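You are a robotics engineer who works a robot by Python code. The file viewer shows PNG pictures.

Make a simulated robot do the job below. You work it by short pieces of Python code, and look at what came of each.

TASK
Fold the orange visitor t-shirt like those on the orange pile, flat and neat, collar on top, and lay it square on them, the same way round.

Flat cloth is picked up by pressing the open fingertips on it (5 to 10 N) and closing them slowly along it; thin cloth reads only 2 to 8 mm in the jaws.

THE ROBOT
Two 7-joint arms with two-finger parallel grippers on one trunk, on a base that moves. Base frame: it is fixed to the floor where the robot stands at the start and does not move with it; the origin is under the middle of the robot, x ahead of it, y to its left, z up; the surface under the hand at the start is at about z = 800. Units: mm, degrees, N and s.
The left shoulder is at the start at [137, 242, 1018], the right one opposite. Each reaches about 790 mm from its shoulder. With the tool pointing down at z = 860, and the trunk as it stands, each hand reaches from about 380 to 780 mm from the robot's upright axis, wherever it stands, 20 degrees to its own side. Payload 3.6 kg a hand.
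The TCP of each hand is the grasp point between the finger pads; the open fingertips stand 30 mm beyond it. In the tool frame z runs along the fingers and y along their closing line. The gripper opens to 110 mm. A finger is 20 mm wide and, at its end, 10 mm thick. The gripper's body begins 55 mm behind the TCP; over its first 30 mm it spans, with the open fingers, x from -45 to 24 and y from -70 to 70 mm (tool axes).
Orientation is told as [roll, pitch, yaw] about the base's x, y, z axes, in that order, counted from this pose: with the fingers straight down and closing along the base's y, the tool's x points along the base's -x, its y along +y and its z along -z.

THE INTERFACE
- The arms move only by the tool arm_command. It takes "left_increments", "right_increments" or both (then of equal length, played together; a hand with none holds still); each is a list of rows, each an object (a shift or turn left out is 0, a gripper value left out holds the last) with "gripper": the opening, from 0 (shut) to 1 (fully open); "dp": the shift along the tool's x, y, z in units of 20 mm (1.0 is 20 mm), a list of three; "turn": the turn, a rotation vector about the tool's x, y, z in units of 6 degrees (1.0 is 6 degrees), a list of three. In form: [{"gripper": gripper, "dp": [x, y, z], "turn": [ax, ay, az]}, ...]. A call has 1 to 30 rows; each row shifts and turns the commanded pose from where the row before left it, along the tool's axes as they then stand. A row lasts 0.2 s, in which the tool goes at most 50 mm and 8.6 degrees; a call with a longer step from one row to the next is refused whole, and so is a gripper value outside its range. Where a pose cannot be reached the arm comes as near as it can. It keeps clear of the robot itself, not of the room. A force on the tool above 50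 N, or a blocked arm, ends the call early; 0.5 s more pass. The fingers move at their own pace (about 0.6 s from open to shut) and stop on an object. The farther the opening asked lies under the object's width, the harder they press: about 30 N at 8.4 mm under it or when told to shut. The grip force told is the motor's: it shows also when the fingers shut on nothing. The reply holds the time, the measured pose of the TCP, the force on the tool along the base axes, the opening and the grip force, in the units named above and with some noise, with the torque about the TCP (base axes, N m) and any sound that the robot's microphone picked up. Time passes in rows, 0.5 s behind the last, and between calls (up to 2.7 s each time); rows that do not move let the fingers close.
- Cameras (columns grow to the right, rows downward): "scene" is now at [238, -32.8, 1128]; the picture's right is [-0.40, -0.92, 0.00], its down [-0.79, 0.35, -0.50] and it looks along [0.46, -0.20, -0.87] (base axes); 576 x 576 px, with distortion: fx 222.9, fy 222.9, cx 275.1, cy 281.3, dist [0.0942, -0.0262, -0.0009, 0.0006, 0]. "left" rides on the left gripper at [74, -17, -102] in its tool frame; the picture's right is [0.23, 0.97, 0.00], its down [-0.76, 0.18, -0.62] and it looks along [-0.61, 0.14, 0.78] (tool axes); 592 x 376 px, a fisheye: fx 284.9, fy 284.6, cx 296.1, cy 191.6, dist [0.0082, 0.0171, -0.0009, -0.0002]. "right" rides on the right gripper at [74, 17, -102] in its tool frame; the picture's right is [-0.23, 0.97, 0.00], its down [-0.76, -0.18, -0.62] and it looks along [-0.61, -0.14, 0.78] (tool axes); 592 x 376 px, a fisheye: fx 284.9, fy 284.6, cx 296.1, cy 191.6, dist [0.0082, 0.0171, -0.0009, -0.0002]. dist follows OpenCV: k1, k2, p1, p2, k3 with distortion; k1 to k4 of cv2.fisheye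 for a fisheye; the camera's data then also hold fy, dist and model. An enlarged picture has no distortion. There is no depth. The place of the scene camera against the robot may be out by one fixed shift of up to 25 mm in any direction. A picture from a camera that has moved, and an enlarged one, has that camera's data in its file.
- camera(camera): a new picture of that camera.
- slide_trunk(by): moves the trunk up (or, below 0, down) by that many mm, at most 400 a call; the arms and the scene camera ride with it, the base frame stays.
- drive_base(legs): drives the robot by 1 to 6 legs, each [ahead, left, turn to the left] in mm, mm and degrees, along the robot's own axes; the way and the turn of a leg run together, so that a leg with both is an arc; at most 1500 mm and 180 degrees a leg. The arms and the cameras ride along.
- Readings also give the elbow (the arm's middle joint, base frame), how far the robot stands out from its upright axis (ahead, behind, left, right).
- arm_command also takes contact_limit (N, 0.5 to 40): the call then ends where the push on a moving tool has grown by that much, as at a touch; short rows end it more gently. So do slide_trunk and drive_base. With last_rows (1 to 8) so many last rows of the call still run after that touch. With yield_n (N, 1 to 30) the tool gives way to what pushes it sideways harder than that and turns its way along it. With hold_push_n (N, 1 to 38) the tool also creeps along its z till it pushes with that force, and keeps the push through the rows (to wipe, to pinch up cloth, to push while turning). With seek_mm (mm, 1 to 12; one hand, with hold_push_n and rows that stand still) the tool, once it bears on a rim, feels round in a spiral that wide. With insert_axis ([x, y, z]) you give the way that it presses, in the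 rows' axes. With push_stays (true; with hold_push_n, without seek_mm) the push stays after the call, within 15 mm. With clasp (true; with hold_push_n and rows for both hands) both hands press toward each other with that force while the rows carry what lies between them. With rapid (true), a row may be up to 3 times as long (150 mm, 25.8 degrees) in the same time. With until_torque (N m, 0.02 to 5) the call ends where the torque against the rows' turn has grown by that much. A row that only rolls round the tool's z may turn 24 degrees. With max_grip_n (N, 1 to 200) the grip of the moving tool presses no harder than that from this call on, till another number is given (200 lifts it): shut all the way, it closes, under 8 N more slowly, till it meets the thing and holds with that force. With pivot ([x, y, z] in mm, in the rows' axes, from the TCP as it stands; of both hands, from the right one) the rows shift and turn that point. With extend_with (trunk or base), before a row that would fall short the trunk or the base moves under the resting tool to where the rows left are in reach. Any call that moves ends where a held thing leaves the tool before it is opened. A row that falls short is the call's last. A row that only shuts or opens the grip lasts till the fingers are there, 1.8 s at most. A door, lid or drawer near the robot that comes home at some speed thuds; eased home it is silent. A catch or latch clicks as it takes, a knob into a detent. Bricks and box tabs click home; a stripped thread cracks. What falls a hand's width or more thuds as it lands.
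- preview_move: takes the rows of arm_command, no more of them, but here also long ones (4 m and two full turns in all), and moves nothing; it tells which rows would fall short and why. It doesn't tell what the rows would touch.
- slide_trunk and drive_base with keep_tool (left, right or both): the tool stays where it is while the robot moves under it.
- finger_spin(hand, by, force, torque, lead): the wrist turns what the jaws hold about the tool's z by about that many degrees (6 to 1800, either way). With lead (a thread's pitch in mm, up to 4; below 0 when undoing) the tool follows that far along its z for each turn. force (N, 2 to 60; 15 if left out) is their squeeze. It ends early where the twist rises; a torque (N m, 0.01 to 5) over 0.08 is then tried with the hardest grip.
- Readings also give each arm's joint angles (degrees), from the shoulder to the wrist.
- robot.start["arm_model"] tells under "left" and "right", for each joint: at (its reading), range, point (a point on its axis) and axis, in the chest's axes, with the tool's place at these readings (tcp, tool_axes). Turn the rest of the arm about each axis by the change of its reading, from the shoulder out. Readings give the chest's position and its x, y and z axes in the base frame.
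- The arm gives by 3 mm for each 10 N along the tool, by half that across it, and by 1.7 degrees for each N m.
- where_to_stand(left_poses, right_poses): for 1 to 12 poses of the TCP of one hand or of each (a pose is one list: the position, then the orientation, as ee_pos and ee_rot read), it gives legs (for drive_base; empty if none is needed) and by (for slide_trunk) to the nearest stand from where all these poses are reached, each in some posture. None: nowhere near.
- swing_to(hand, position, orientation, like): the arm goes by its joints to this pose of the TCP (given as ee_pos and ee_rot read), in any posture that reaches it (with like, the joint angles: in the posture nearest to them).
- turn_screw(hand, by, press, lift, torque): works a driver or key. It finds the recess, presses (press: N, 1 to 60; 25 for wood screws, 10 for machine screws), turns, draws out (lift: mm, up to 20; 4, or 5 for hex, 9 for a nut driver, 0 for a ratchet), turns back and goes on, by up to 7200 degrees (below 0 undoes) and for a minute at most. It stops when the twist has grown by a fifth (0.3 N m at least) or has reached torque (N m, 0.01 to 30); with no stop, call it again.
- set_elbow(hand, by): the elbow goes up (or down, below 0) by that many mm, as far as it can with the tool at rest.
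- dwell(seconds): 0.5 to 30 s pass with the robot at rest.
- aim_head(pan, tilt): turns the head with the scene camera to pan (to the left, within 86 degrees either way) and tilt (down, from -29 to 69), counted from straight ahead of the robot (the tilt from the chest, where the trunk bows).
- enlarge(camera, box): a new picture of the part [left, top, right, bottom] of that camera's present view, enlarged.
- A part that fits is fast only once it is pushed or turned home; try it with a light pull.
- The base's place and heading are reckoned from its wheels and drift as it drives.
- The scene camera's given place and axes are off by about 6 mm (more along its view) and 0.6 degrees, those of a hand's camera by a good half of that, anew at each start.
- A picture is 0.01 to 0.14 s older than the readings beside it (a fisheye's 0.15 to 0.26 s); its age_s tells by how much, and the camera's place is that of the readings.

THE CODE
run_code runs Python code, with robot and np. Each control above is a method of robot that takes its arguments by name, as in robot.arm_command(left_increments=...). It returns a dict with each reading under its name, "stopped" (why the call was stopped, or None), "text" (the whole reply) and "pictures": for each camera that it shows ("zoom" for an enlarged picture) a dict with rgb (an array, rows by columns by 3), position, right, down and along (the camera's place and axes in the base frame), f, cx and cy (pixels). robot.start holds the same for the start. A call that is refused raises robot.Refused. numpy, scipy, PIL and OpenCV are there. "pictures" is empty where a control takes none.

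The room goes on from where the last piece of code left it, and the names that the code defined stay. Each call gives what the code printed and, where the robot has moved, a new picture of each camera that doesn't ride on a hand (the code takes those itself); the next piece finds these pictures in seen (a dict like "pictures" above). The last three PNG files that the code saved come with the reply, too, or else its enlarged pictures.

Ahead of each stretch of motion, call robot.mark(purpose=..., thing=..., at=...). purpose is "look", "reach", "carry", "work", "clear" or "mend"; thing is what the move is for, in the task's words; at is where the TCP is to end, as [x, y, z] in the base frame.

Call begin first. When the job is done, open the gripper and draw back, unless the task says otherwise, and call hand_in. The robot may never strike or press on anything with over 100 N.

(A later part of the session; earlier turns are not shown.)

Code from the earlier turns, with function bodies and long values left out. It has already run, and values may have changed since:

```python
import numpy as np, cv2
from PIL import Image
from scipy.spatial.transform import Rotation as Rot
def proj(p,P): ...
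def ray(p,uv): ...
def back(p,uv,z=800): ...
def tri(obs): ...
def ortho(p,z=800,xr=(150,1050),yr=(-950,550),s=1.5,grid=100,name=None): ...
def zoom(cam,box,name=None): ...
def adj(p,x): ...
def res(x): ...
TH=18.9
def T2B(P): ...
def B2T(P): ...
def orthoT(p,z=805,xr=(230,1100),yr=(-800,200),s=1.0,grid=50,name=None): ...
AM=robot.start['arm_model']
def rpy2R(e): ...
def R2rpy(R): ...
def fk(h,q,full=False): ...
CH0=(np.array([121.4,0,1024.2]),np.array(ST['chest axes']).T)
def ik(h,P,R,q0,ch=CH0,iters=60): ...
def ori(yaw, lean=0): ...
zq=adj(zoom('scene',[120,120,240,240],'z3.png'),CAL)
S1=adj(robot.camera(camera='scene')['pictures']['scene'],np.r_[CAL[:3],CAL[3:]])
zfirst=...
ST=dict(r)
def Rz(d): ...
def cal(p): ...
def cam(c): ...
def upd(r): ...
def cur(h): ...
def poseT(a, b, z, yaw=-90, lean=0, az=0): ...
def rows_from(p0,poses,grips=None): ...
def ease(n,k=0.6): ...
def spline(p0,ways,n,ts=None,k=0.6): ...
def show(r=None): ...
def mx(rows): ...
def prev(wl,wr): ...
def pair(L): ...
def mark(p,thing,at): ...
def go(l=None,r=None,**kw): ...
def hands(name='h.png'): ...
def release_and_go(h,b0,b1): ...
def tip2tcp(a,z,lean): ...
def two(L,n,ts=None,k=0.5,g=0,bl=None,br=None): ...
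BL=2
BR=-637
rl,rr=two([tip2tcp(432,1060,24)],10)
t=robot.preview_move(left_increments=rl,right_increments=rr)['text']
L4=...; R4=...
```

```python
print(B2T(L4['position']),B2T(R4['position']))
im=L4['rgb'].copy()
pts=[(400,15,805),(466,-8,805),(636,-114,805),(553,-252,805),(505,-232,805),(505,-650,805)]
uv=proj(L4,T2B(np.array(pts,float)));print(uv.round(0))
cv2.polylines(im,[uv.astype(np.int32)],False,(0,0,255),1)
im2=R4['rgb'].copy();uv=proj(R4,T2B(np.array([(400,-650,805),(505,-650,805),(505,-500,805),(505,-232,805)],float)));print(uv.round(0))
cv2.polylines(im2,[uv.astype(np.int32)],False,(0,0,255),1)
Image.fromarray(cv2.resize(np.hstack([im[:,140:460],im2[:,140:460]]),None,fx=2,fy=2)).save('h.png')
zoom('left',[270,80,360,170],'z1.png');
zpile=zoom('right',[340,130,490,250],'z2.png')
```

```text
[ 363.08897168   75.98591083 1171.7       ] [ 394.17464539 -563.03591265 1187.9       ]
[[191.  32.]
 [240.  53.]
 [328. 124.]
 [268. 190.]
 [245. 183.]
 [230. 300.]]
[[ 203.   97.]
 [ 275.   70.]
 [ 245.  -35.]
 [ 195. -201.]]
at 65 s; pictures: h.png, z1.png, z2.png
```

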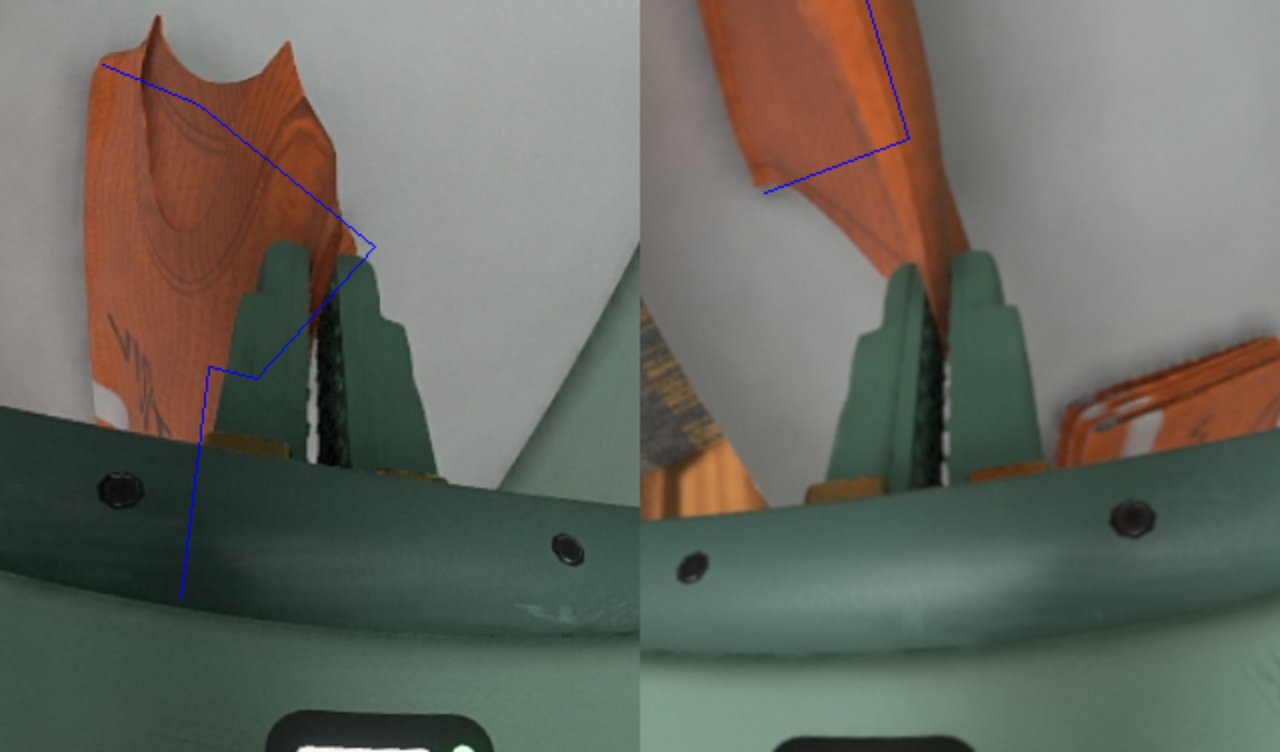

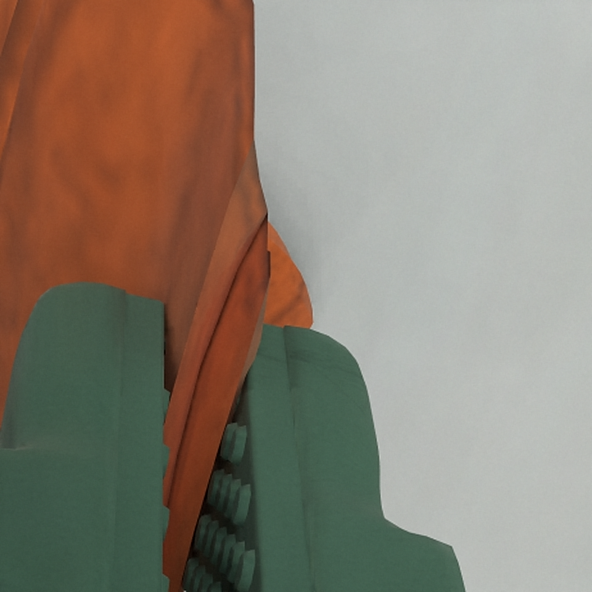

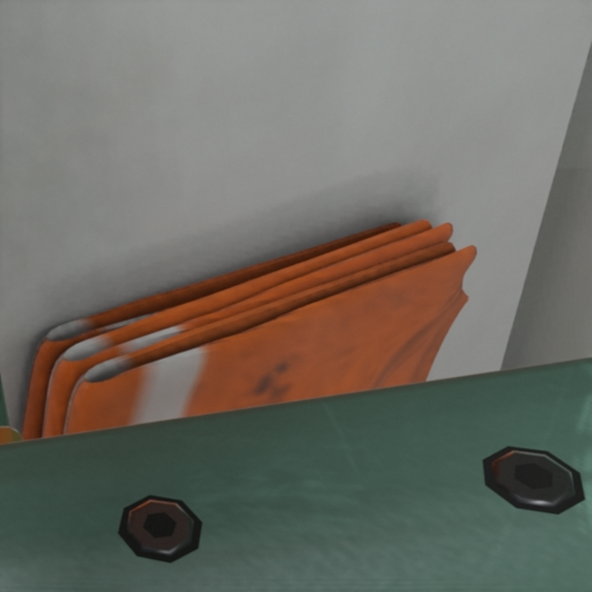

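```python
for lt in (28,32,36):
    rl,rr=two([tip2tcp(412,1078,lt),tip2tcp(428,1045,lt-6),tip2tcp(535,932,2),tip2tcp(610,855,-13),tip2tcp(640,822,-20)],20,ts=[0,0.13,0.27,0.62,0.86,1],k=0.4)
    t=robot.preview_move(left_increments=rl,right_increments=rr)['text'];print(lt,mx(rl),t)
    if t.startswith('every'): break
if t.startswith('every'):
    go(rl,rr);hands();S=cam('scene');orthoT(S,z=810,name='o1.png')
```

```text
28 (np.float64(31.2), np.float64(3.7)) every row is in reach
left T [656.    1.7 854.9] rot [-18.8, -0.2, -70.8] F [-0.5 -1.6 -0.2] w 4.5 g 30.2 q [114.1, 28.7, -98.7, 45.3, 153.6, -135.7, -23.2] elb [ 431.   49. 1039.]
right T [ 651.2 -638.4  851.9] rot [-19.7, -0.2, -71.4] F [0.1 1.5 0.1] w 4.3 g 6.9 q [115.3, 33.9, -101.2, 53.3, -123.9, 133.5, -118.4] elb [ 434. -709. 1042.]
t 69.1 stopped None chest [ 134. -323. 1025.] base [120.3, -308.3, 20.2]
at 69 s; pictures: scene, h.png, o1.png
```

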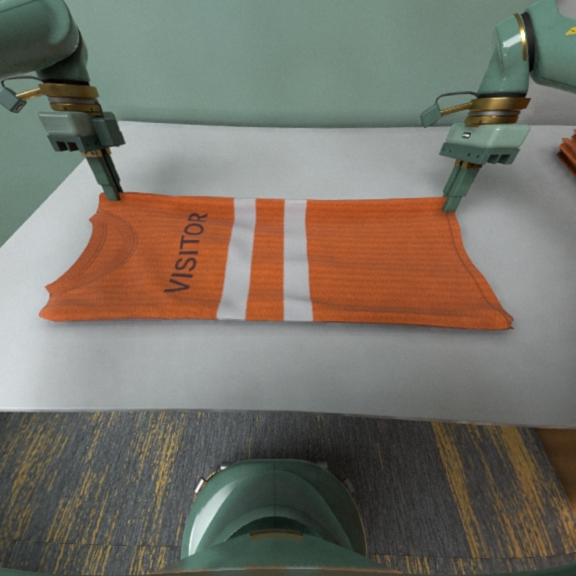

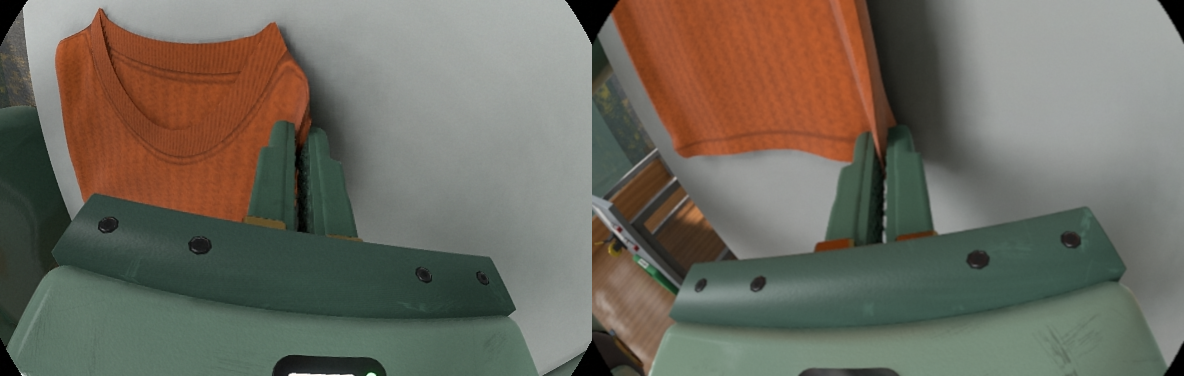

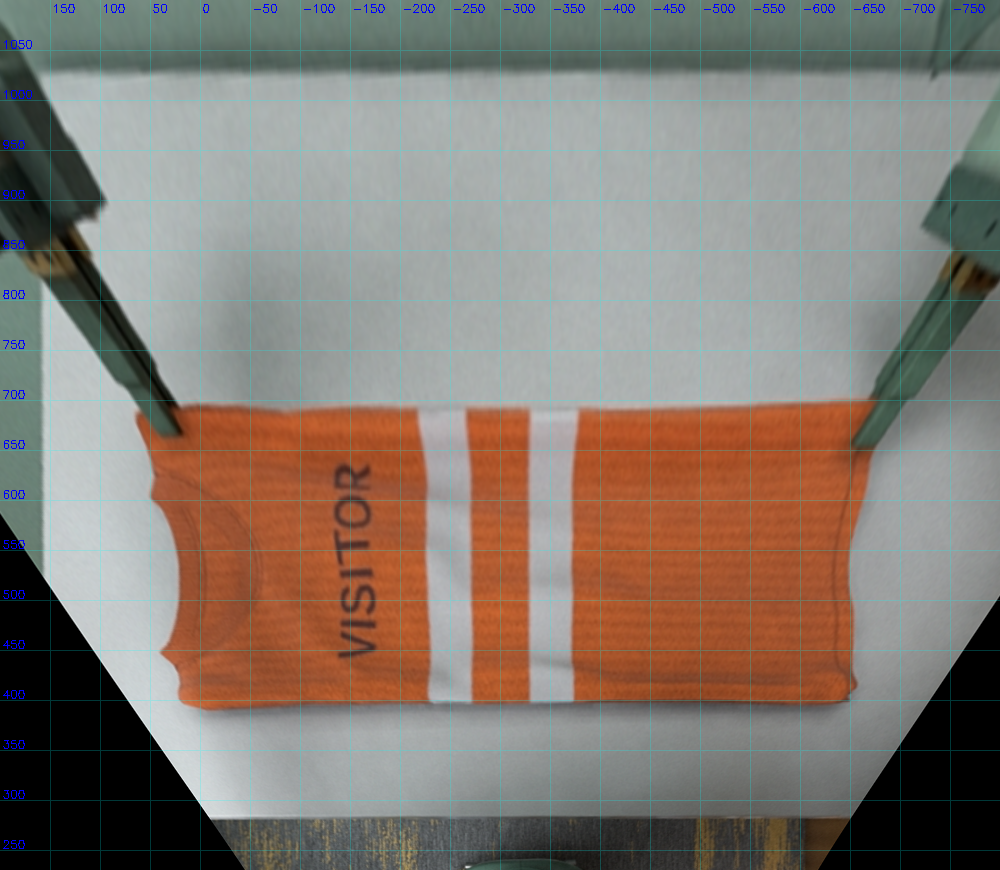

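```python
rl,rr=two([(654,841,-19)],2)
go(rl,rr)
mark('clear','orange visitor t-shirt, far fold',T2B([660,BL,930]))
def rel(h,b):
    p=[poseT(654,b,841,-90,-19),poseT(658,b,850,-90,-18),poseT(666,b,868,-90,-14),poseT(672,b,892,-90,-8),poseT(670,b,916,-90,-3),poseT(660,b,935,-90,0)]
    return rows_from(cur(h),p,[0.16,0.24,0.34,0.44,0.52,0.6])
rl,rr=rel('left',BL),rel('right',BR)
t=robot.preview_move(left_increments=rl,right_increments=rr)['text'];print(t)
if t.startswith('every'):
    go(rl,rr);L5,R5=hands();S5=cam('scene');orthoT(S5,z=812,name='o1.png')
```

```text
left T [653.9   2.  840.9] rot [-19.3, 0.3, -71.3] F [-0.1 -1.5  0.2] w 4.5 g 29.9 q [112.6, 29.0, -98.4, 46.2, 151.7, -134.3, -24.0] elb [ 430.   50. 1031.]
right T [ 654.8 -637.5  840.8] rot [-19.0, -0.1, -71.0] F [-0.1  1.2  0.9] w 4.3 g 6.9 q [113.9, 33.7, -100.2, 53.0, -123.7, 131.3, -117.3] elb [ 435. -708. 1036.]
t 70.2 stopped None chest [ 134. -324. 1024.] base [120.3, -308.3, 20.2]
every row is in reach
left T [660.2   2.7 934.8] rot [0.2, -0.2, -71.2] F [-0.  -0.3  0.2] w 65.5 g 0.1 q [121.8, 40.8, -91.5, 68.4, 139.5, -123.6, -20.3] elb [ 392.  106. 1073.]
right T [ 659.4 -637.3  935. ] rot [-0.1, 0.1, -71.0] F [0.6 0.2 0.3] w 66.5 g 0.1 q [122.4, 44.1, -91.8, 72.8, -126.2, 124.0, -103.0] elb [ 400. -756. 1073.]
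t 72.1 stopped None chest [ 134. -323. 1024.] base [120.4, -308.3, 20.2]
at 72 s; pictures: scene, h.png, o1.png
```

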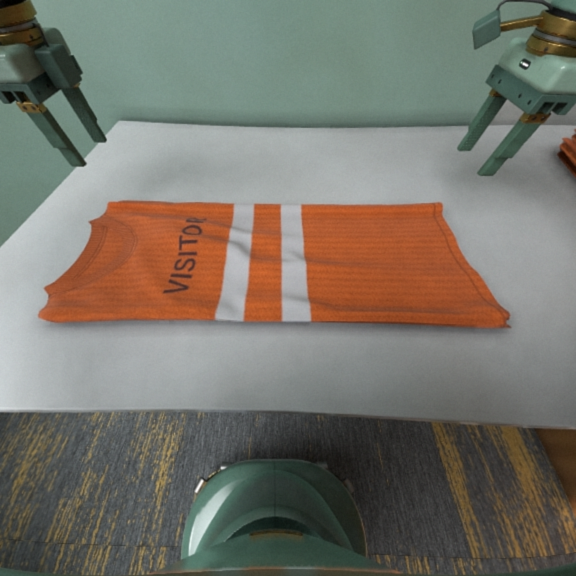

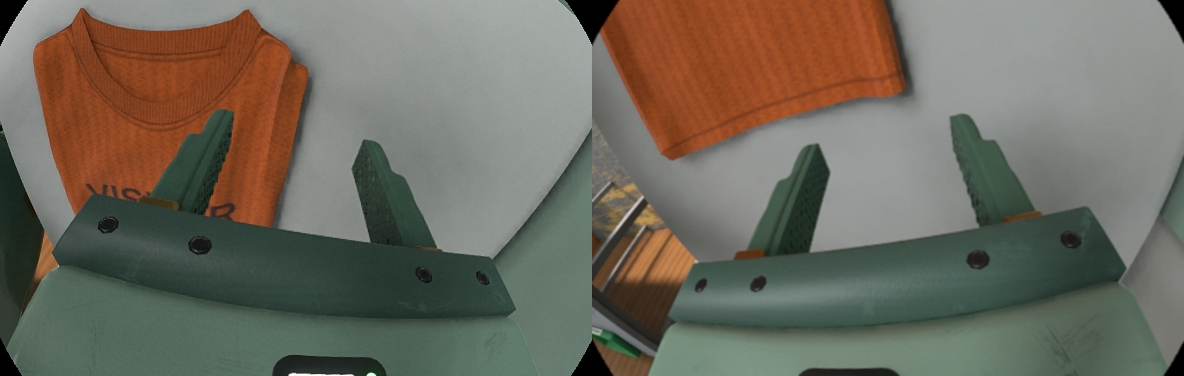

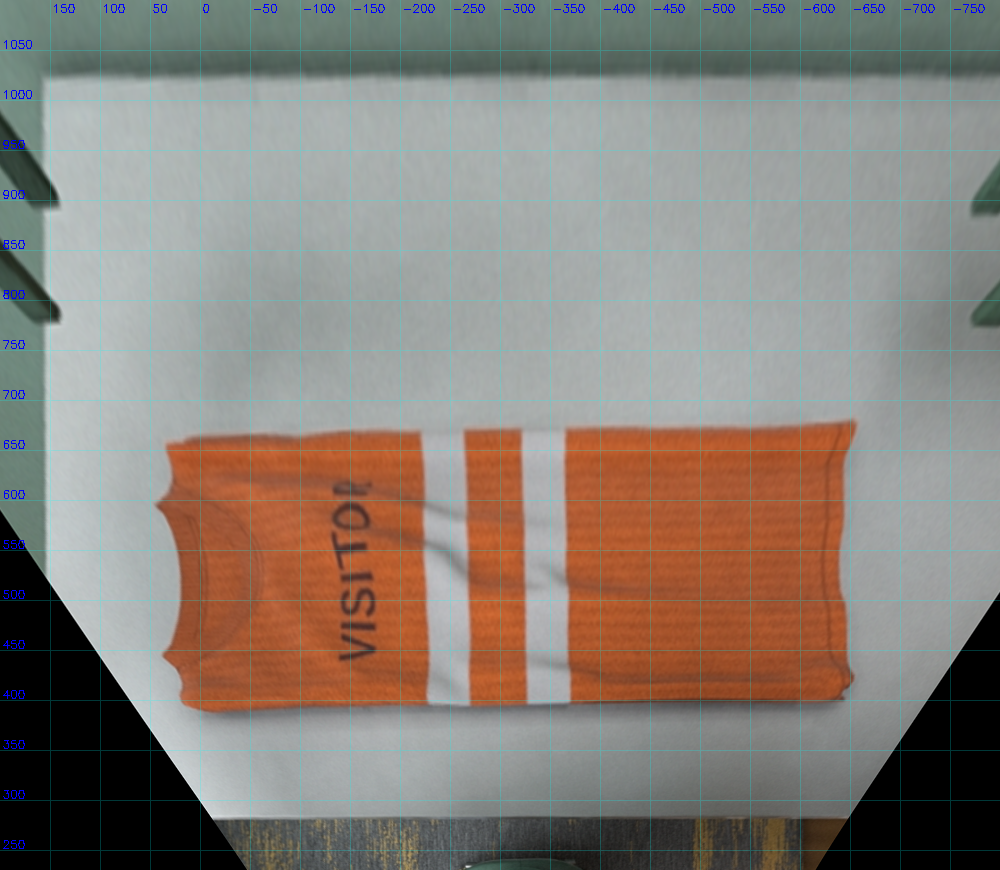

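```python
zS=cal(zoom('scene',[30,150,310,370],'z1.png'));zS2=cal(zoom('scene',[280,150,530,370],'z2.png'));zL=zoom('left',[20,0,330,240],'z3.png')
```

```text
at 72 s; pictures: z1.png, z2.png, z3.png
```

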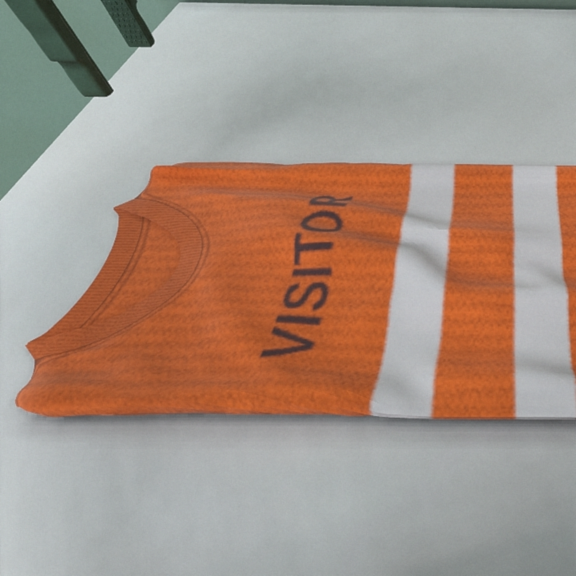

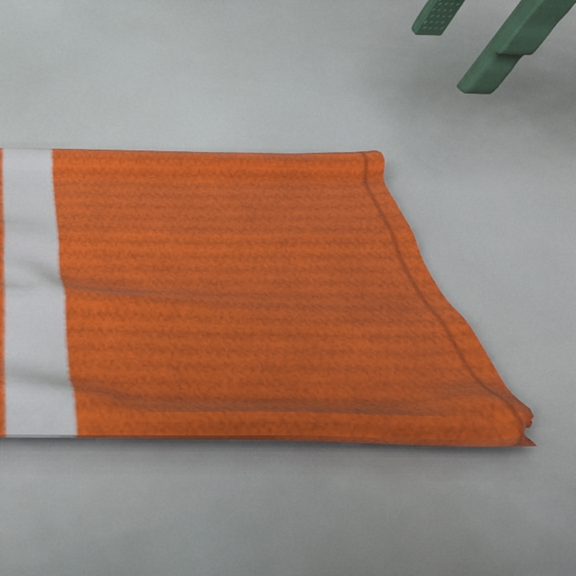

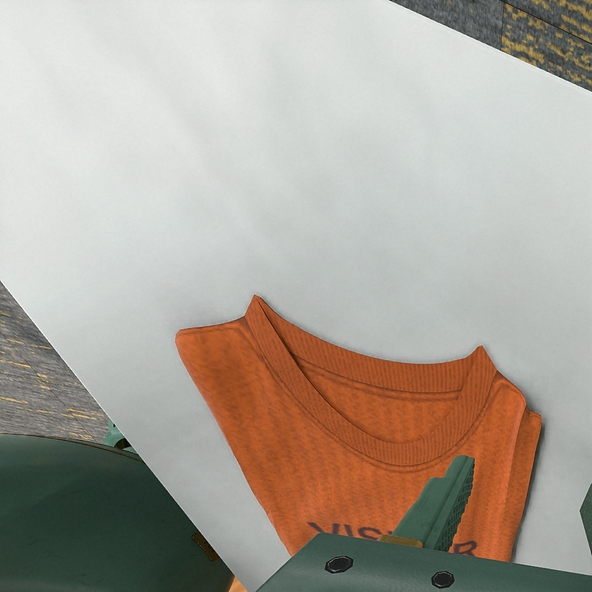

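```python
for n,o in dict(topfarL=[(zpile,(474,248)),(zfirst,(66,208)),(zq,(28,249))],topnearL=[(zpile,(83,378)),(zfirst,(312,322)),(zq,(354,300))],botnearL=[(zpile,(45,337)),(zfirst,(286,382)),(zq,(363,356))],midfarL=[(zpile,(450,224)),(zfirst,(55,239)),(zq,(31,279))]).items():
    X,e=tri(o);print(n,B2T(X).round(0),e)
zR=zoom('right',[440,120,592,330],'z1.png')
zT=cal(zoom('scene',[480,90,576,186],'z2.png'))
for uv in [(250,291),(300,294),(360,299)]: print('wall foot',B2T(back(S1,uv,0)).round(0))
print('table corner',B2T(back(S1,(289,173),800)).round(0))
```

```text
topfarL [ 884. -993.  862.] [array([-10. ,   3.1]), array([-2.4, -2.1]), array([-4.4, -2.8])]
topnearL [ 584. -941.  857.] [array([-5.7,  4.9]), array([-3.1,  0.2]), array([-3.3, -0.8])]
botnearL [ 584. -935.  818.] [array([-5.2,  4.4]), array([-3.2,  1.7]), array([-3.6, -2.2])]
midfarL [ 885. -984.  842.] [array([-10.1,   3.3]), array([-2.6, -1.8]), array([-4.5, -3.1])]
wall foot [  526. -1288.     0.]
wall foot [  161. -1320.     0.]
wall foot [ -257. -1343.     0.]
table corner [  285. -1335.   800.]
at 72 s; pictures: z1.png, z2.png
```

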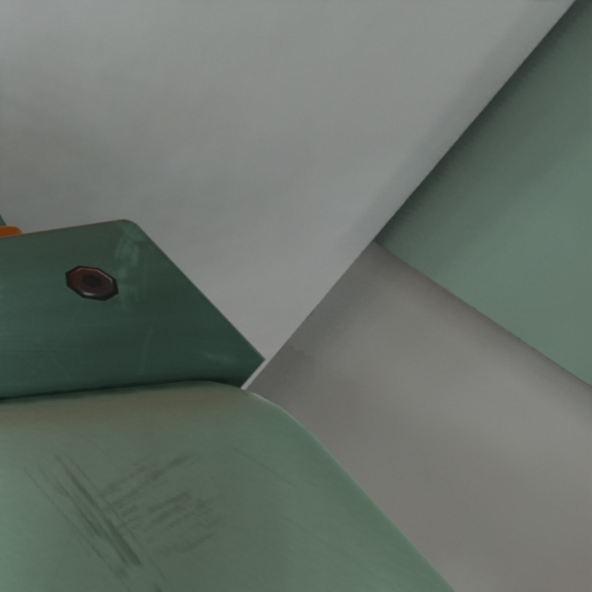

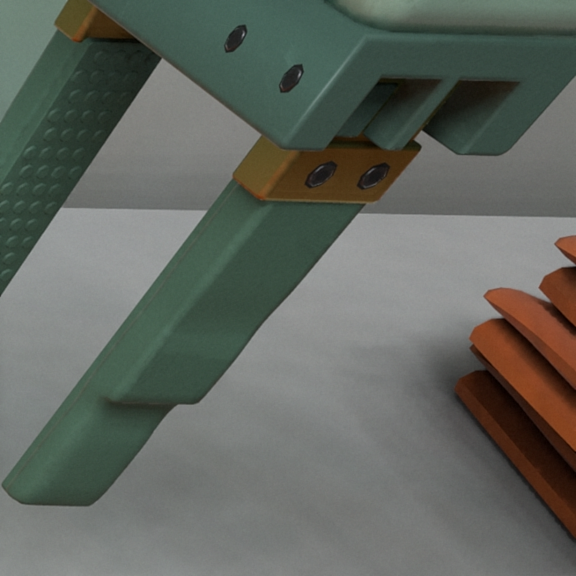

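```python
def toRobot(stand,PT_,RT):  # table-frame pose -> robot frame
    a0,b0,hd=stand;M=Rz(-hd);return M@(np.array(PT_,float)-[a0,b0,0]),M@RT
def fromRobot(stand,P): a0,b0,hd=stand;return (Rz(hd)@np.array(P).T).T+[a0,b0,0]
def oT(az,lean): return Rz(az)@ori(-90,lean)
def swivel(h,P,R,q0,ch=CH0):
    out=[];lim=np.array(AM[h]['range'])
    q,e,pts=ik(h,P,R,q0,ch,iters=150)
    if e>2: return out
    out.append((q,pts))
    for sg in(1,-1):
        qq=q.copy();pn=None
        for i in range(45):
            p,Rt,pp,axs=fk(h,qq,True);J=np.r_[np.cross(axs,p-pp).T,200*axs.T];nv=np.linalg.svd(J)[2][-1]
            if pn is None: nv=nv*sg
            elif nv@pn<0: nv=-nv
            pn=nv;qq=qq+nv*7
            c,C=ch;Pc=C.T@(np.array(P)-c);Rc=C.T@R
            for it in range(3):
                p,Rt,pp,axs=fk(h,qq,True);J=np.r_[np.cross(axs,p-pp).T,200*axs.T]
                qq=qq+np.degrees(np.linalg.pinv(J)@np.r_[Pc-p,200*Rot.from_matrix(Rc@Rt.T).as_rotvec()])
            if (qq<lim[:,0]).any() or (qq>lim[:,1]).any(): break
            pp=fk(h,qq,True)[2];out.append((qq.copy(),(C@pp.T).T+c))
    return out
AZ=-11;PC=np.array([707,-1102.]);ax=np.array([np.cos(np.radians(AZ)),np.sin(np.radians(AZ))]);lat=np.array([-ax[1],ax[0]])
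def pileP(s,side,z): return np.r_[PC+s*ax+side*lat,z]
qn={'left':[100,50,-70,90,120,-110,0],'right':[110,50,-85,90,-125,110,-80]}
for stand in [(80,-760,-20),(80,-820,-15),(80,-860,-12)]:
    print(stand)
    for (s,z,ln) in [(125,1200,75),(0,1060,55),(-75,975,40),(-150,895,25)]:
        txt=''
        for h,sd in(('left',95),('right',-95)):
            P,R=toRobot(stand,pileP(s,sd,z),oT(AZ,ln));o=swivel(h,P,R,qn[h])
            if not o: txt+=f' {h} none';continue
            E=np.array([fromRobot(stand,p[3]) for q,p in o]);
            clear=np.minimum(E[:,1]+1340,np.where(E[:,0]<283,np.hypot(283-E[:,0],np.maximum(E[:,2]-800,0)),E[:,2]-800))
            i=clear.argmax();txt+=f' | {h} ik-elb {E[0].round(0)} best {E[i].round(0)} clr {clear[i]:.0f} q {o[i][0].round(0)}'
        print('  ',s,z,ln,txt)
```

```text
(80, -760, -20)
   125 1200 75  left none | right ik-elb [  375. -1202.  1116.] best [  346. -1153.  1210.] clr 187 q [ 152.   10. -146.   47.  -59.   22.  -72.]
   0 1060 55  | left ik-elb [ 573. -698. 1098.] best [ 431. -740. 1250.] clr 450 q [ 166.  -16. -145.   76.  124.  -52.   11.] | right ik-elb [  292. -1294.  1082.] best [  260. -1214.  1239.] clr 126 q [ 164.   26. -146.   94.  -97.   32.  -39.]
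   -75 975 40  | left ik-elb [ 580. -687. 1088.] best [ 412. -745. 1257.] clr 457 q [ 169.  -18. -144.   89.  136.  -48.    9.] | right ik-elb [  261. -1316.  1060.] best [  239. -1240.  1227.] clr 100 q [ 165.   33. -146.  108.  -98.   41.  -42.]
   -150 895 25  | left ik-elb [ 585. -688. 1061.] best [ 400. -763. 1250.] clr 450 q [ 169.  -22. -143.   98.  152.  -41.    2.] | right ik-elb [  236. -1329.  1035.] best [  233. -1271.  1196.] clr 69 q [ 159.   40. -144.  119. -101.   53.  -45.]
(80, -820, -15)
   125 1200 75  | left ik-elb [ 528. -772. 1133.] best [ 478. -786. 1195.] clr 395 q [ 151.  -17. -143.   36.  114.  -51.  -11.] | right ik-elb [  383. -1271.  1129.] best [  343. -1205.  1238.] clr 135 q [ 159.   14. -146.   64.  -92.   25.  -39.]
   0 1060 55  | left ik-elb [ 571. -699. 1096.] best [ 423. -750. 1264.] clr 464 q [ 168.  -13. -142.   84.  118.  -48.   12.] | right ik-elb [  319. -1343.  1098.] best [  275. -1261.  1250.] clr 79 q [ 169.   28. -146.  103. -109.   39.  -26.]
   -75 975 40  | left ik-elb [ 576. -687. 1087.] best [ 419. -749. 1268.] clr 468 q [ 169.  -12. -139.   97.  126.  -47.   13.] | right ik-elb [  297. -1362.  1072.] best [  263. -1290.  1232.] clr 50 q [ 168.   35. -145.  117. -108.   49.  -30.]
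   -150 895 25  | left ik-elb [ 581. -687. 1060.] best [ 408. -771. 1262.] clr 462 q [ 169.  -17. -139.  105.  140.  -39.    7.] | right ik-elb [  280. -1375.  1042.] best [  267. -1312.  1207.] clr 28 q [ 163.   39. -145.  127. -106.   56.  -31.]
(80, -860, -12)
   125 1200 75  | left ik-elb [ 536. -770. 1128.] best [ 466. -793. 1215.] clr 415 q [ 155.  -15. -145.   45.  113.  -45.  -10.] | right ik-elb [  391. -1305.  1142.] best [  346. -1233.  1251.] clr 107 q [ 163.   15. -146.   71. -104.   29.  -27.]
   0 1060 55  | left ik-elb [ 567. -700. 1093.] best [ 418. -757. 1272.] clr 472 q [ 170.  -10. -141.   88.  113.  -46.   13.] | right ik-elb [  340. -1370.  1110.] best [  293. -1304.  1242.] clr 36 q [ 168.   32. -140.  108. -117.   50.  -23.]
   -75 975 40  | left ik-elb [ 571. -687. 1084.] best [ 428. -746. 1270.] clr 470 q [ 168.   -7. -135.  101.  119.  -49.   17.] | right ik-elb [  325. -1388.  1082.] best [  284. -1322.  1232.] clr 18 q [ 168.   36. -142.  121. -112.   55.  -24.]
   -150 895 25  | left ik-elb [ 576. -686. 1058.] best [ 418. -771. 1266.] clr 466 q [ 168.  -12. -137.  110.  131.  -40.   11.] | right ik-elb [  315. -1400.  1048.] best [  293. -1332.  1217.] clr 8 q [ 164.   37. -144.  131. -108.   57.  -23.]
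at 72 s; pictures: none, as the robot has not moved
```

```python
def track(h,q,poses,w=np.ones(7),pull=0,ch=CH0,sub=3):
    c,C=ch;q=np.array(q,float);lim=np.array(AM[h]['range']);out=[]
    p0,R0_=fk(h,q)
    for P,R in poses:
        Pc=C.T@(np.array(P)-c);Rc=C.T@R;p0,R0_=fk(h,q)
        n=int(max(1,np.linalg.norm(Pc-p0)/12,np.degrees(Rot.from_matrix(Rc@R0_.T).magnitude())/3))
        rv=Rot.from_matrix(Rc@R0_.T).as_rotvec()
        for i in range(1,n+1):
            Pt=p0+(Pc-p0)*i/n;Rt_=Rot.from_rotvec(rv*i/n).as_matrix()@R0_
            for it in range(4):
                p,Rt,pp,axs=fk(h,q,True);J=np.r_[np.cross(axs,p-pp).T,200*axs.T]
                e=np.r_[Pt-p,200*Rot.from_matrix(Rt_@Rt.T).as_rotvec()]
                ww=w.copy()
                for rep in range(3):
                    JW=J*ww;Ji=JW.T@np.linalg.inv(JW@J.T+20*np.eye(6));dq=np.degrees(Ji@e)
                    bad=((q+dq<lim[:,0])|(q+dq>lim[:,1]))&(ww>1e-5)
                    if not bad.any():break
                    ww[bad]=1e-6
                if it==0 and pull:
                    u=(q-lim.mean(1))/(lim[:,1]-lim[:,0])*2;dq+=(np.eye(7)-Ji@J)@(-pull*u)
                q=np.clip(q+dq,lim[:,0],lim[:,1])
        p,Rt,pp,axs=fk(h,q,True);e=np.linalg.norm(np.r_[Pc-p,200*Rot.from_matrix(Rc@Rt.T).as_rotvec()])
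        out.append((q.copy(),e,(C@pp.T).T+c))
    return out
D={'left':[[146.9,40.4,-100.9,98.1,163.9,-124.5,101.7],[95.4,62,-68.8,114.4,132.1,-125.8,4.3],[91.3,62.5,-67.6,113.9,127.2,-122.3,0.3],[106.9,53.1,-62.7,99.4,127.1,-129.4,-2.1],[114.6,37,-53.6,71.8,108,-124.9,-21.6],[78.4,81.2,-57.8,141.1,102.7,-101.1,-1],[95.5,74.7,-60.3,132.3,147.2,-131.9,14.7],[91.4,34.5,-55.1,66.6,115.4,-133.7,-17.8],[104.4,58.1,-62.7,106.4,140.3,-137.5,7.2],[150.8,73.7,-79.5,126.9,164,-138,18.6],[114.1,28.7,-98.7,45.3,153.6,-135.7,-23.2],[121.8,40.8,-91.5,68.4,139.5,-123.6,-20.3]],
'right':[[141,49.6,-84.9,117.5,-106.8,133.7,-156.5],[111.1,67.8,-87.9,116.8,-125.3,114.1,-77.6],[108.2,66.7,-87.9,116.1,-125.9,111,-75.3],[121.4,58.8,-82.4,102.1,-130.4,115.5,-84],[129.4,44.9,-80.6,75.7,-134.1,108.6,-93.7],[102.7,84.7,-83.3,143.6,-137,96.8,-57.9],[111.1,78.7,-77.2,135,-122.6,124.4,-74.9],[108.5,42.4,-88,71.4,-127.3,111.1,-95.7],[121,63.1,-83.9,109,-127.5,122.5,-85],[145.6,73.5,-71.7,128.2,-124.8,145,-86.9],[115.3,33.9,-101.2,53.3,-123.9,133.5,-118.4],[122.4,44.1,-91.8,72.8,-126.2,124,-103]]}
for h in D:
    for a,b in zip(D[h][:-1],D[h][1:]):
        p,Rt,pp,_=fk(h,b,True);o=track(h,a,[(CH0[1]@p+CH0[0],CH0[1]@Rt)])[-1]
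        print(h,(o[0]-b).round(0),(o[2][3]-(CH0[1]@pp[3]+CH0[0])).round(0))
stand=(80,-760,-20)
for (s,z,ln) in [(125,1200,75),(0,1060,55),(-150,895,25),(-150,895,45)]:
    P,R=toRobot(stand,pileP(s,-95,z),oT(AZ,ln));o=swivel('right',P,R,qn['right']);o.sort(key=lambda x:x[1][3][2])
    print(s,z,ln)
    for q,p in o[::max(1,len(o)//7)]: print('   ',q.round(0),fromRobot(stand,p[3]).round(0),fromRobot(stand,p[4]).round(0),fromRobot(stand,p[5]).round(0))
```

```text
left [ 3.  0. -4.  0. -1.  3. -1.] [-1.  1.  7.]
left [-0. -0.  0. -0.  0. -0.  0.] [ 0. -0. -0.]
left [-0. -0.  0. -0.  0. -0.  0.] [ 0. -0. -1.]
left [-0. -0.  1. -0. -0. -1.  0.] [ 1. -1. -1.]
left [ 2.  0. -2.  0. -0.  0. -0.] [-0.  0.  2.]
left [ 0.  0. -1. -0. -0.  0. -0.] [-0.  0.  1.]
left [-1. -0.  1. -0. -0. -1.  0.] [ 0. -1. -2.]
left [-1. -0.  1. -0.  0. -1.  1.] [ 1. -1. -3.]
left [ 4.  0. -4.  0. -1.  2. -2.] [-4.  0.  3.]
left [-3.  0.  8. -0. -3. -5.  4.] [  0.   1. -11.]
left [ 0. -0. -1. -0.  0.  1. -0.] [-0. -0.  1.]
right [-1. -0.  1.  0. -0.  0. -0.] [ 0.  0. -1.]
right [ 0.  0. -0. -0.  0. -0.  0.] [-0. -0.  0.]
right [ 1.  0. -1. -0.  1. -1.  0.] [-1. -0.  2.]
right [-0. -0.  0. -0. -0.  0. -0.] [ 0.  0. -1.]
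right [ 2.  0. -2. -0.  0. -0.  0.] [-0. -0.  1.]
right [ 2.  0. -2. -0.  0. -1.  0.] [-0. -0.  2.]
right [-1. -0.  3.  0. -2.  2. -1.] [ 0.  0. -5.]
right [-0. -0.  0.  0. -0.  0. -0.] [ 0.  0. -1.]
right [ 1.  0. -1. -0.  0. -0.  0.] [-1. -0.  1.]
right [-0.  0.  1. -0. -1.  0. -0.] [-0. -0. -1.]
right [-1.  0.  1.  0. -1.  1. -0.] [ 0. -0. -2.]
125 1200 75
    [ 116.   11.  -39.   47. -163.   67.  -94.] [  400. -1180.  1075.] [  483. -1197.  1122.] [  631. -1184.  1249.]
    [ 120.   15.  -53.   47. -152.   63.  -87.] [  389. -1193.  1091.] [  473. -1208.  1136.] [  631. -1184.  1249.]
    [ 125.   18.  -68.   47. -140.   57.  -81.] [  378. -1200.  1110.] [  464. -1214.  1152.] [  631. -1184.  1249.]
    [ 130.   19.  -82.   47. -129.   52.  -75.] [  368. -1203.  1130.] [  455. -1216.  1170.] [  631. -1184.  1249.]
    [ 135.   19.  -96.   47. -117.   45.  -70.] [  360. -1200.  1150.] [  448. -1214.  1187.] [  631. -1184.  1249.]
    [ 141.   18. -111.   47. -104.   39.  -67.] [  353. -1192.  1169.] [  442. -1207.  1204.] [  631. -1184.  1249.]
    [ 145.   16. -124.   47.  -90.   33.  -66.] [  349. -1181.  1186.] [  438. -1197.  1219.] [  631. -1184.  1249.]
    [ 149.   13. -136.   47.  -75.   27.  -67.] [  347. -1167.  1200.] [  436. -1185.  1231.] [  631. -1184.  1249.]
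    [ 152.   10. -146.   47.  -59.   22.  -72.] [  346. -1153.  1210.] [  436. -1173.  1240.] [  631. -1184.  1249.]
0 1060 55
    [ 101.   34.  -49.   94. -163.  101.  -86.] [  329. -1275.   999.] [  408. -1255.  1052.] [  536. -1165.  1169.]
    [ 108.   38.  -61.   94. -154.   92.  -77.] [  314. -1287.  1029.] [  396. -1265.  1074.] [  536. -1165.  1169.]
    [ 117.   41.  -73.   94. -145.   84.  -70.] [  300. -1293.  1061.] [  386. -1269.  1098.] [  536. -1165.  1169.]
    [ 126.   42.  -86.   94. -137.   76.  -63.] [  288. -1294.  1093.] [  377. -1270.  1122.] [  536. -1165.  1169.]
    [ 136.   42. -100.   94. -129.   68.  -57.] [  278. -1289.  1125.] [  369. -1266.  1146.] [  536. -1165.  1169.]
    [ 145.   40. -113.   94. -121.   59.  -51.] [  269. -1277.  1158.] [  363. -1257.  1170.] [  536. -1165.  1169.]
    [ 153.   36. -126.   94. -113.   49.  -45.] [  263. -1259.  1190.] [  358. -1244.  1194.] [  536. -1165.  1169.]
    [ 160.   31. -138.   94. -104.   39.  -41.] [  260. -1234.  1221.] [  356. -1225.  1217.] [  536. -1165.  1169.]
-150 895 25
    [  83.   46.  -47.  119. -163.  128.  -89.] [  259. -1307.   933.] [  339. -1271.   974.] [  463. -1151.  1067.]
    [  90.   50.  -57.  119. -153.  119.  -80.] [  251. -1318.   962.] [  333. -1279.   995.] [  463. -1151.  1067.]
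    [  99.   53.  -69.  119. -144.  109.  -72.] [  244. -1325.   993.] [  328. -1284.  1017.] [  463. -1151.  1067.]
    [ 110.   55.  -81.  119. -137.  101.  -66.] [  238. -1328.  1025.] [  324. -1286.  1040.] [  463. -1151.  1067.]
    [ 121.   55.  -94.  119. -130.   92.  -61.] [  234. -1328.  1056.] [  320. -1286.  1063.] [  463. -1151.  1067.]
    [ 132.   54. -108.  119. -123.   83.  -56.] [  231. -1323.  1089.] [  318. -1282.  1086.] [  463. -1151.  1067.]
    [ 142.   51. -121.  119. -116.   74.  -52.] [  229. -1313.  1123.] [  317. -1275.  1110.] [  463. -1151.  1067.]
    [ 152.   46. -133.  119. -109.   64.  -48.] [  229. -1296.  1159.] [  317. -1263.  1136.] [  463. -1151.  1067.]
    [ 159.   40. -144.  119. -101.   53.  -45.] [  233. -1271.  1196.] [  320. -1245.  1163.] [  463. -1151.  1067.]
-150 895 45
    [  81.   57.  -54.  131. -163.  100.  -65.] [  207. -1328.   942.] [  287. -1281.   969.] [  410. -1141.  1029.]
    [  92.   60.  -67.  131. -158.   93.  -57.] [  203. -1336.   975.] [  284. -1287.   992.] [  410. -1141.  1029.]
    [ 104.   62.  -81.  131. -155.   87.  -50.] [  201. -1340.  1006.] [  283. -1289.  1014.] [  410. -1141.  1029.]
    [ 116.   62.  -95.  131. -151.   81.  -44.] [  199. -1340.  1036.] [  282. -1289.  1035.] [  410. -1141.  1030.]
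    [ 128.   61. -109.  131. -149.   74.  -37.] [  199. -1336.  1067.] [  282. -1287.  1057.] [  410. -1141.  1029.]
    [ 140.   58. -123.  131. -146.   68.  -30.] [  201. -1328.  1100.] [  283. -1281.  1080.] [  410. -1141.  1029.]
    [ 151.   53. -136.  131. -144.   60.  -21.] [  205. -1314.  1137.] [  286. -1271.  1106.] [  410. -1141.  1029.]
at 72 s; pictures: none, as the robot has not moved
```

```python
def sim(seq,verbose=True):
    q={h:np.array(ST[h+'_joint angles'],float) for h in('left','right')};worst=0
    for name,stand,tg in seq:
        txt=name
        for h in('left','right'):
            P,R=toRobot(stand,*tg[h]);q[h],e,pts=track(h,q[h],[(P,R)])[-1];worst=max(worst,e)
            txt+=f" | {h[0]} e{e:.0f} q{q[h].round(0).astype(int).tolist()} el{fromRobot(stand,pts[3]).round(0).astype(int).tolist()}"
        if verbose: print(txt)
    return worst
AL,AR,BM=440,635,-320
def pin(z,lean,db=0,da=0): return {'left':([AL+da,BM+db,z],oT(90,lean)),'right':([AR+da,BM+db,z],oT(90,lean))}
def pil(s,z,lean,hs=97.5,az=None): return {'left':(pileP(s,hs,z),oT(AZ,lean)),'right':(pileP(s,-hs,z),oT(AZ,lean))}
for Y in [(60,-700,50),(70,-640,50),(70,-660,42)]:
  for Z in [(95,-800,-20)]:
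    Z2=(-30,-740,-22)
    print(Y,Z)
    seq=[('above',Y,pin(900,0)),('pinch',Y,pin(835,0)),('l1',Y,pin(950,10)),('l2',Y,pin(1080,35)),('l3',Y,pin(1200,60)),
         ('top',Z,pil(125,1205,75)),('mid',Z,pil(20,1085,55)),('back',Z2,pil(20,1085,55)),('end',Z2,pil(-150,895,45))]
    sim(seq)
```

```text
(60, -700, 50) (95, -800, -20)
above | l e0 q[130, 2, -103, 81, 142, -98, 55] el[169, -224, 1122] | r e0 q[118, 28, -93, 69, -122, 116, -128] el[611, -607, 1063]
pinch | l e0 q[123, 1, -106, 82, 133, -91, 54] el[176, -216, 1084] | r e0 q[111, 29, -92, 71, -123, 109, -123] el[615, -609, 1025]
l1 | l e0 q[139, -2, -105, 80, 145, -104, 59] el[170, -252, 1164] | r e0 q[120, 33, -86, 75, -121, 113, -124] el[622, -635, 1073]
l2 | l e0 q[158, -12, -108, 71, 153, -122, 63] el[165, -337, 1237] | r e0 q[123, 41, -70, 83, -117, 102, -117] el[632, -679, 1089]
l3 | l e0 q[169, -20, -111, 58, 150, -135, 58] el[164, -406, 1258] | r e0 q[123, 42, -56, 84, -115, 88, -110] el[634, -692, 1093]
top | l e0 q[141, -1, -102, 49, 77, -76, -1] el[549, -742, 1178] | r e0 q[123, 19, -64, 58, -151, 66, -76] el[393, -1246, 1101]
mid | l e0 q[143, 9, -103, 82, 98, -95, 23] el[564, -692, 1185] | r e0 q[119, 36, -71, 92, -148, 91, -70] el[336, -1316, 1071]
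back | l e0 q[129, -15, -98, 16, 91, -76, -22] el[407, -774, 1113] | r e0 q[120, 7, -65, 30, -137, 69, -97] el[286, -1142, 1091]
end | l e0 q[128, 6, -110, 91, 90, -93, 40] el[471, -674, 1107] | r e0 q[99, 43, -74, 103, -153, 82, -63] el[163, -1287, 981]
(70, -640, 50) (95, -800, -20)
above | l e0 q[133, -2, -103, 87, 143, -94, 62] el[190, -182, 1135] | r e0 q[119, 40, -91, 87, -122, 117, -121] el[645, -608, 1061]
pinch | l e0 q[126, -3, -107, 89, 133, -88, 62] el[200, -175, 1098] | r e0 q[111, 41, -91, 89, -124, 109, -117] el[648, -609, 1024]
l1 | l e0 q[142, -6, -103, 85, 148, -101, 66] el[189, -215, 1179] | r e0 q[121, 45, -85, 92, -120, 114, -119] el[649, -634, 1069]
l2 | l e0 q[163, -16, -106, 73, 160, -122, 69] el[176, -311, 1249] | r e0 q[124, 51, -69, 96, -114, 104, -114] el[651, -674, 1083]
l3 | l e0 q[168, -23, -99, 59, 163, -158, 80] el[182, -360, 1252] | r e0 q[124, 52, -55, 95, -110, 90, -107] el[651, -685, 1087]
top | l e0 q[128, -2, -70, 49, 54, -88, -8] el[571, -755, 1125] | r e0 q[123, 19, -65, 58, -150, 66, -75] el[391, -1246, 1103]
mid | l e0 q[116, 6, -65, 82, 83, -129, 23] el[602, -721, 1066] | r e0 q[119, 36, -72, 92, -147, 90, -70] el[335, -1316, 1075]
back | l e0 q[124, -16, -67, 16, 62, -80, -23] el[408, -775, 1106] | r e0 q[121, 7, -66, 30, -136, 68, -97] el[286, -1143, 1092]
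end | l e0 q[96, 7, -72, 91, 76, -128, 35] el[479, -674, 957] | r e0 q[100, 43, -76, 103, -152, 81, -62] el[162, -1288, 986]
(70, -660, 42) (95, -800, -20)
above | l e0 q[133, 12, -105, 98, 141, -94, 66] el[199, -166, 1138] | r e0 q[118, 21, -92, 70, -121, 116, -127] el[613, -607, 1064]
pinch | l e0 q[126, 12, -108, 99, 130, -87, 66] el[211, -159, 1100] | r e0 q[111, 21, -91, 72, -124, 109, -123] el[617, -609, 1025]
l1 | l e0 q[143, 8, -106, 96, 146, -101, 70] el[200, -199, 1184] | r e0 q[120, 26, -85, 76, -120, 112, -123] el[623, -635, 1075]
l2 | l e0 q[163, -4, -110, 85, 159, -121, 73] el[185, -296, 1263] | r e0 q[122, 33, -68, 83, -117, 102, -116] el[633, -679, 1090]
l3 | l e3 q[170, -11, -106, 73, 164, -153, 83] el[185, -346, 1276] | r e0 q[121, 35, -53, 84, -115, 88, -110] el[635, -691, 1092]
top | l e0 q[127, -2, -70, 49, 54, -88, -8] el[571, -755, 1125] | r e0 q[122, 18, -61, 58, -153, 67, -77] el[395, -1244, 1097]
mid | l e0 q[116, 6, -65, 82, 83, -129, 23] el[602, -721, 1065] | r e0 q[117, 35, -69, 92, -150, 92, -72] el[339, -1315, 1066]
back | l e0 q[124, -16, -67, 16, 62, -80, -23] el[408, -775, 1106] | r e0 q[120, 7, -63, 30, -139, 69, -98] el[287, -1142, 1090]
end | l e0 q[96, 7, -72, 91, 76, -128, 35] el[478, -674, 955] | r e0 q[97, 43, -72, 103, -154, 84, -65] el[163, -1286, 975]
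at 72 s; pictures: none, as the robot has not moved
```

```python
def raise_elbow(h,q,by):
    p,Rt,pp,_=fk(h,q,True);P=CH0[1]@p+CH0[0];R=CH0[1]@Rt
    o=swivel(h,P,R,q);z0=o[0][1][3][2]
    return min(o,key=lambda x:abs(x[1][3][2]-z0-by))[0]
def sim(seq,verbose=True,q=None):
    q=q or {h:np.array(ST[h+'_joint angles'],float) for h in('left','right')};worst=0
    for it in seq:
        if it[0]=='elbow': q[it[1]]=raise_elbow(it[1],q[it[1]],it[2]);continue
        name,stand,tg=it;txt=name
        for h in('left','right'):
            P,R=toRobot(stand,*tg[h]);q[h],e,pts=track(h,q[h],[(P,R)])[-1];worst=max(worst,e)
            txt+=f" | {h[0]} e{e:.0f} q{q[h].round(0).astype(int).tolist()} el{fromRobot(stand,pts[3]).round(0).astype(int).tolist()}"
        if verbose: print(txt)
    return q
Y=(60,-700,50)
q3=sim([('above',Y,pin(900,0)),('pinch',Y,pin(835,0)),('l1',Y,pin(950,10)),('l2',Y,pin(1080,35)),('l3',Y,pin(1200,60))],False)
for Z,Z2 in [((95,-770,-21),(-50,-700,-25)),((95,-750,-25),(-50,-680,-27))]:
  for by in (0,90):
    print(Z,by)
    sim([('top',Z,pil(125,1205,80)),('elbow','right',by),('top',Z,pil(125,1205,80)),('q1',Z,pil(75,1145,60)),('mid',Z,pil(25,1090,42)),('back',Z2,pil(25,1090,60)),('q3',Z2,pil(-60,995,50)),('end',Z2,pil(-150,895,40))],q=dict(q3))
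```

```text
(95, -770, -21) 0
top | l e0 q[141, -5, -107, 45, 72, -72, 3] el[542, -740, 1173] | r e0 q[119, 20, -60, 58, -152, 59, -76] el[385, -1227, 1085]
top | l e0 q[141, -5, -107, 45, 72, -72, 3] el[542, -740, 1173] | r e0 q[122, 21, -66, 58, -148, 57, -72] el[380, -1230, 1095]
q1 | l e0 q[141, -1, -101, 56, 93, -89, 5] el[550, -720, 1178] | r e0 q[124, 27, -72, 68, -140, 79, -79] el[356, -1254, 1103]
mid | l e0 q[140, 1, -98, 62, 112, -100, 10] el[557, -711, 1175] | r e0 q[126, 30, -77, 74, -134, 95, -85] el[342, -1267, 1108]
back | l e17 q[129, -16, -126, 13, 108, -62, -22] el[388, -757, 1103] | r e24 q[121, 0, -67, 14, -122, 51, -104] el[260, -1081, 1094]
q3 | l e0 q[140, -6, -131, 56, 109, -68, 7] el[405, -706, 1157] | r e0 q[114, 22, -79, 58, -132, 68, -82] el[206, -1186, 1050]
end | l e0 q[142, -5, -133, 79, 108, -65, 25] el[404, -699, 1166] | r e0 q[108, 37, -84, 86, -137, 75, -70] el[148, -1239, 1015]
(95, -770, -21) 90
top | l e0 q[141, -5, -107, 45, 72, -72, 3] el[542, -740, 1173] | r e0 q[119, 20, -60, 58, -152, 59, -76] el[385, -1227, 1085]
top | l e0 q[141, -5, -107, 45, 72, -72, 3] el[542, -740, 1173] | r e0 q[145, 20, -118, 58, -114, 31, -46] el[344, -1213, 1185]
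q1 | l e0 q[141, -1, -101, 56, 93, -89, 5] el[550, -720, 1178] | r e0 q[150, 24, -120, 68, -99, 49, -64] el[318, -1228, 1199]
mid | l e0 q[140, 1, -98, 62, 112, -100, 10] el[557, -711, 1175] | r e0 q[152, 26, -123, 74, -91, 65, -74] el[306, -1235, 1204]
back | l e17 q[129, -16, -126, 13, 108, -62, -22] el[388, -757, 1103] | r e24 q[125, 0, -104, 14, -84, 45, -103] el[259, -1080, 1099]
q3 | l e0 q[140, -6, -131, 56, 109, -68, 7] el[405, -706, 1157] | r e0 q[133, 19, -118, 58, -95, 46, -72] el[198, -1170, 1125]
end | l e0 q[142, -5, -133, 79, 108, -65, 25] el[404, -699, 1166] | r e0 q[136, 30, -127, 86, -107, 45, -52] el[153, -1211, 1127]
(95, -750, -25) 0
top | l e0 q[141, -1, -108, 47, 72, -75, 5] el[553, -735, 1175] | r e0 q[121, 12, -59, 46, -147, 53, -82] el[376, -1190, 1094]
top | l e0 q[141, -1, -108, 47, 72, -75, 5] el[553, -735, 1175] | r e0 q[122, 12, -62, 46, -144, 51, -80] el[374, -1192, 1099]
q1 | l e0 q[141, 2, -102, 57, 93, -91, 8] el[560, -717, 1179] | r e0 q[123, 20, -69, 59, -139, 76, -85] el[349, -1223, 1103]
mid | l e0 q[140, 4, -100, 63, 113, -102, 13] el[567, -709, 1176] | r e0 q[125, 24, -75, 65, -133, 93, -90] el[334, -1238, 1107]
back | l e21 q[129, -13, -121, 16, 100, -63, -19] el[394, -743, 1106] | r e37 q[120, -1, -62, 13, -125, 49, -106] el[249, -1068, 1090]
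q3 | l e0 q[135, -4, -124, 53, 104, -74, 8] el[416, -699, 1141] | r e0 q[112, 17, -73, 50, -133, 68, -90] el[207, -1156, 1043]
end | l e0 q[137, -2, -127, 77, 105, -73, 27] el[422, -687, 1145] | r e0 q[104, 33, -78, 81, -138, 76, -77] el[143, -1216, 1001]
(95, -750, -25) 90
top | l e0 q[141, -1, -108, 47, 72, -75, 5] el[553, -735, 1175] | r e0 q[121, 12, -59, 46, -147, 53, -82] el[376, -1190, 1094]
top | l e0 q[141, -1, -108, 47, 72, -75, 5] el[553, -735, 1175] | r e0 q[146, 9, -132, 46, -81, 21, -60] el[343, -1164, 1191]
q1 | l e0 q[141, 2, -102, 57, 93, -91, 8] el[560, -717, 1179] | r e0 q[152, 15, -132, 59, -76, 40, -73] el[313, -1182, 1211]
mid | l e0 q[140, 4, -100, 63, 113, -102, 13] el[567, -709, 1176] | r e0 q[154, 17, -133, 65, -71, 57, -82] el[299, -1189, 1218]
back | l e21 q[129, -13, -121, 16, 100, -63, -19] el[394, -743, 1106] | r e36 q[126, -2, -121, 12, -63, 41, -105] el[250, -1064, 1094]
q3 | l e0 q[135, -4, -124, 53, 104, -74, 8] el[416, -699, 1141] | r e0 q[136, 12, -133, 50, -69, 38, -83] el[200, -1128, 1138]
end | l e0 q[137, -2, -127, 77, 105, -73, 27] el[422, -687, 1145] | r e0 q[144, 18, -147, 81, -78, 27, -58] el[162, -1151, 1168]
at 72 s; pictures: none, as the robot has not moved
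```

```python
def stand_now():
    x,y,h=ST['robot x, y, heading'];p=B2T([x,y,0]);return np.array([p[0],p[1],h-TH])
def leg_to(stand,frm=None):
    s=stand_now() if frm is None else frm;D=Rz(-s[2])@np.array([stand[0]-s[0],stand[1]-s[1],0]);t=stand[2]-s[2]
    d=Rz(-t/2)@D/np.sinc(np.radians(t/2)/np.pi);return [float(round(d[0],1)),float(round(d[1],1)),float(round(t,1))]
AL,AR=445,628
def asnow(stand,tg):  # a target at another stand, as a pose at the present stand
    P,R=toRobot(stand,*tg);s=stand_now();return T2B(fromRobot(s,P)),Rz(TH+s[2])@R
Y=(55,-700,49);Z=(95,-745,-26)
seq=[(Y,pin(910,0)),(Y,pin(835,0)),(Y,pin(950,10)),(Y,pin(1080,35)),(Y,pin(1200,60)),(Z,pil(125,1205,80,91.5)),(Z,pil(75,1145,60,91.5)),(Z,pil(25,1090,42,91.5)),(Z,pil(-150,895,25,91.5))]
prev([asnow(s,t['left']) for s,t in seq],[asnow(s,t['right']) for s,t in seq])
print(stand_now(),leg_to(Y))
```

```text
every row is in reach
[  14.04493717 -330.67777328    1.3       ] [-123.4, -362.1, 47.7]
at 72 s; pictures: scene
```

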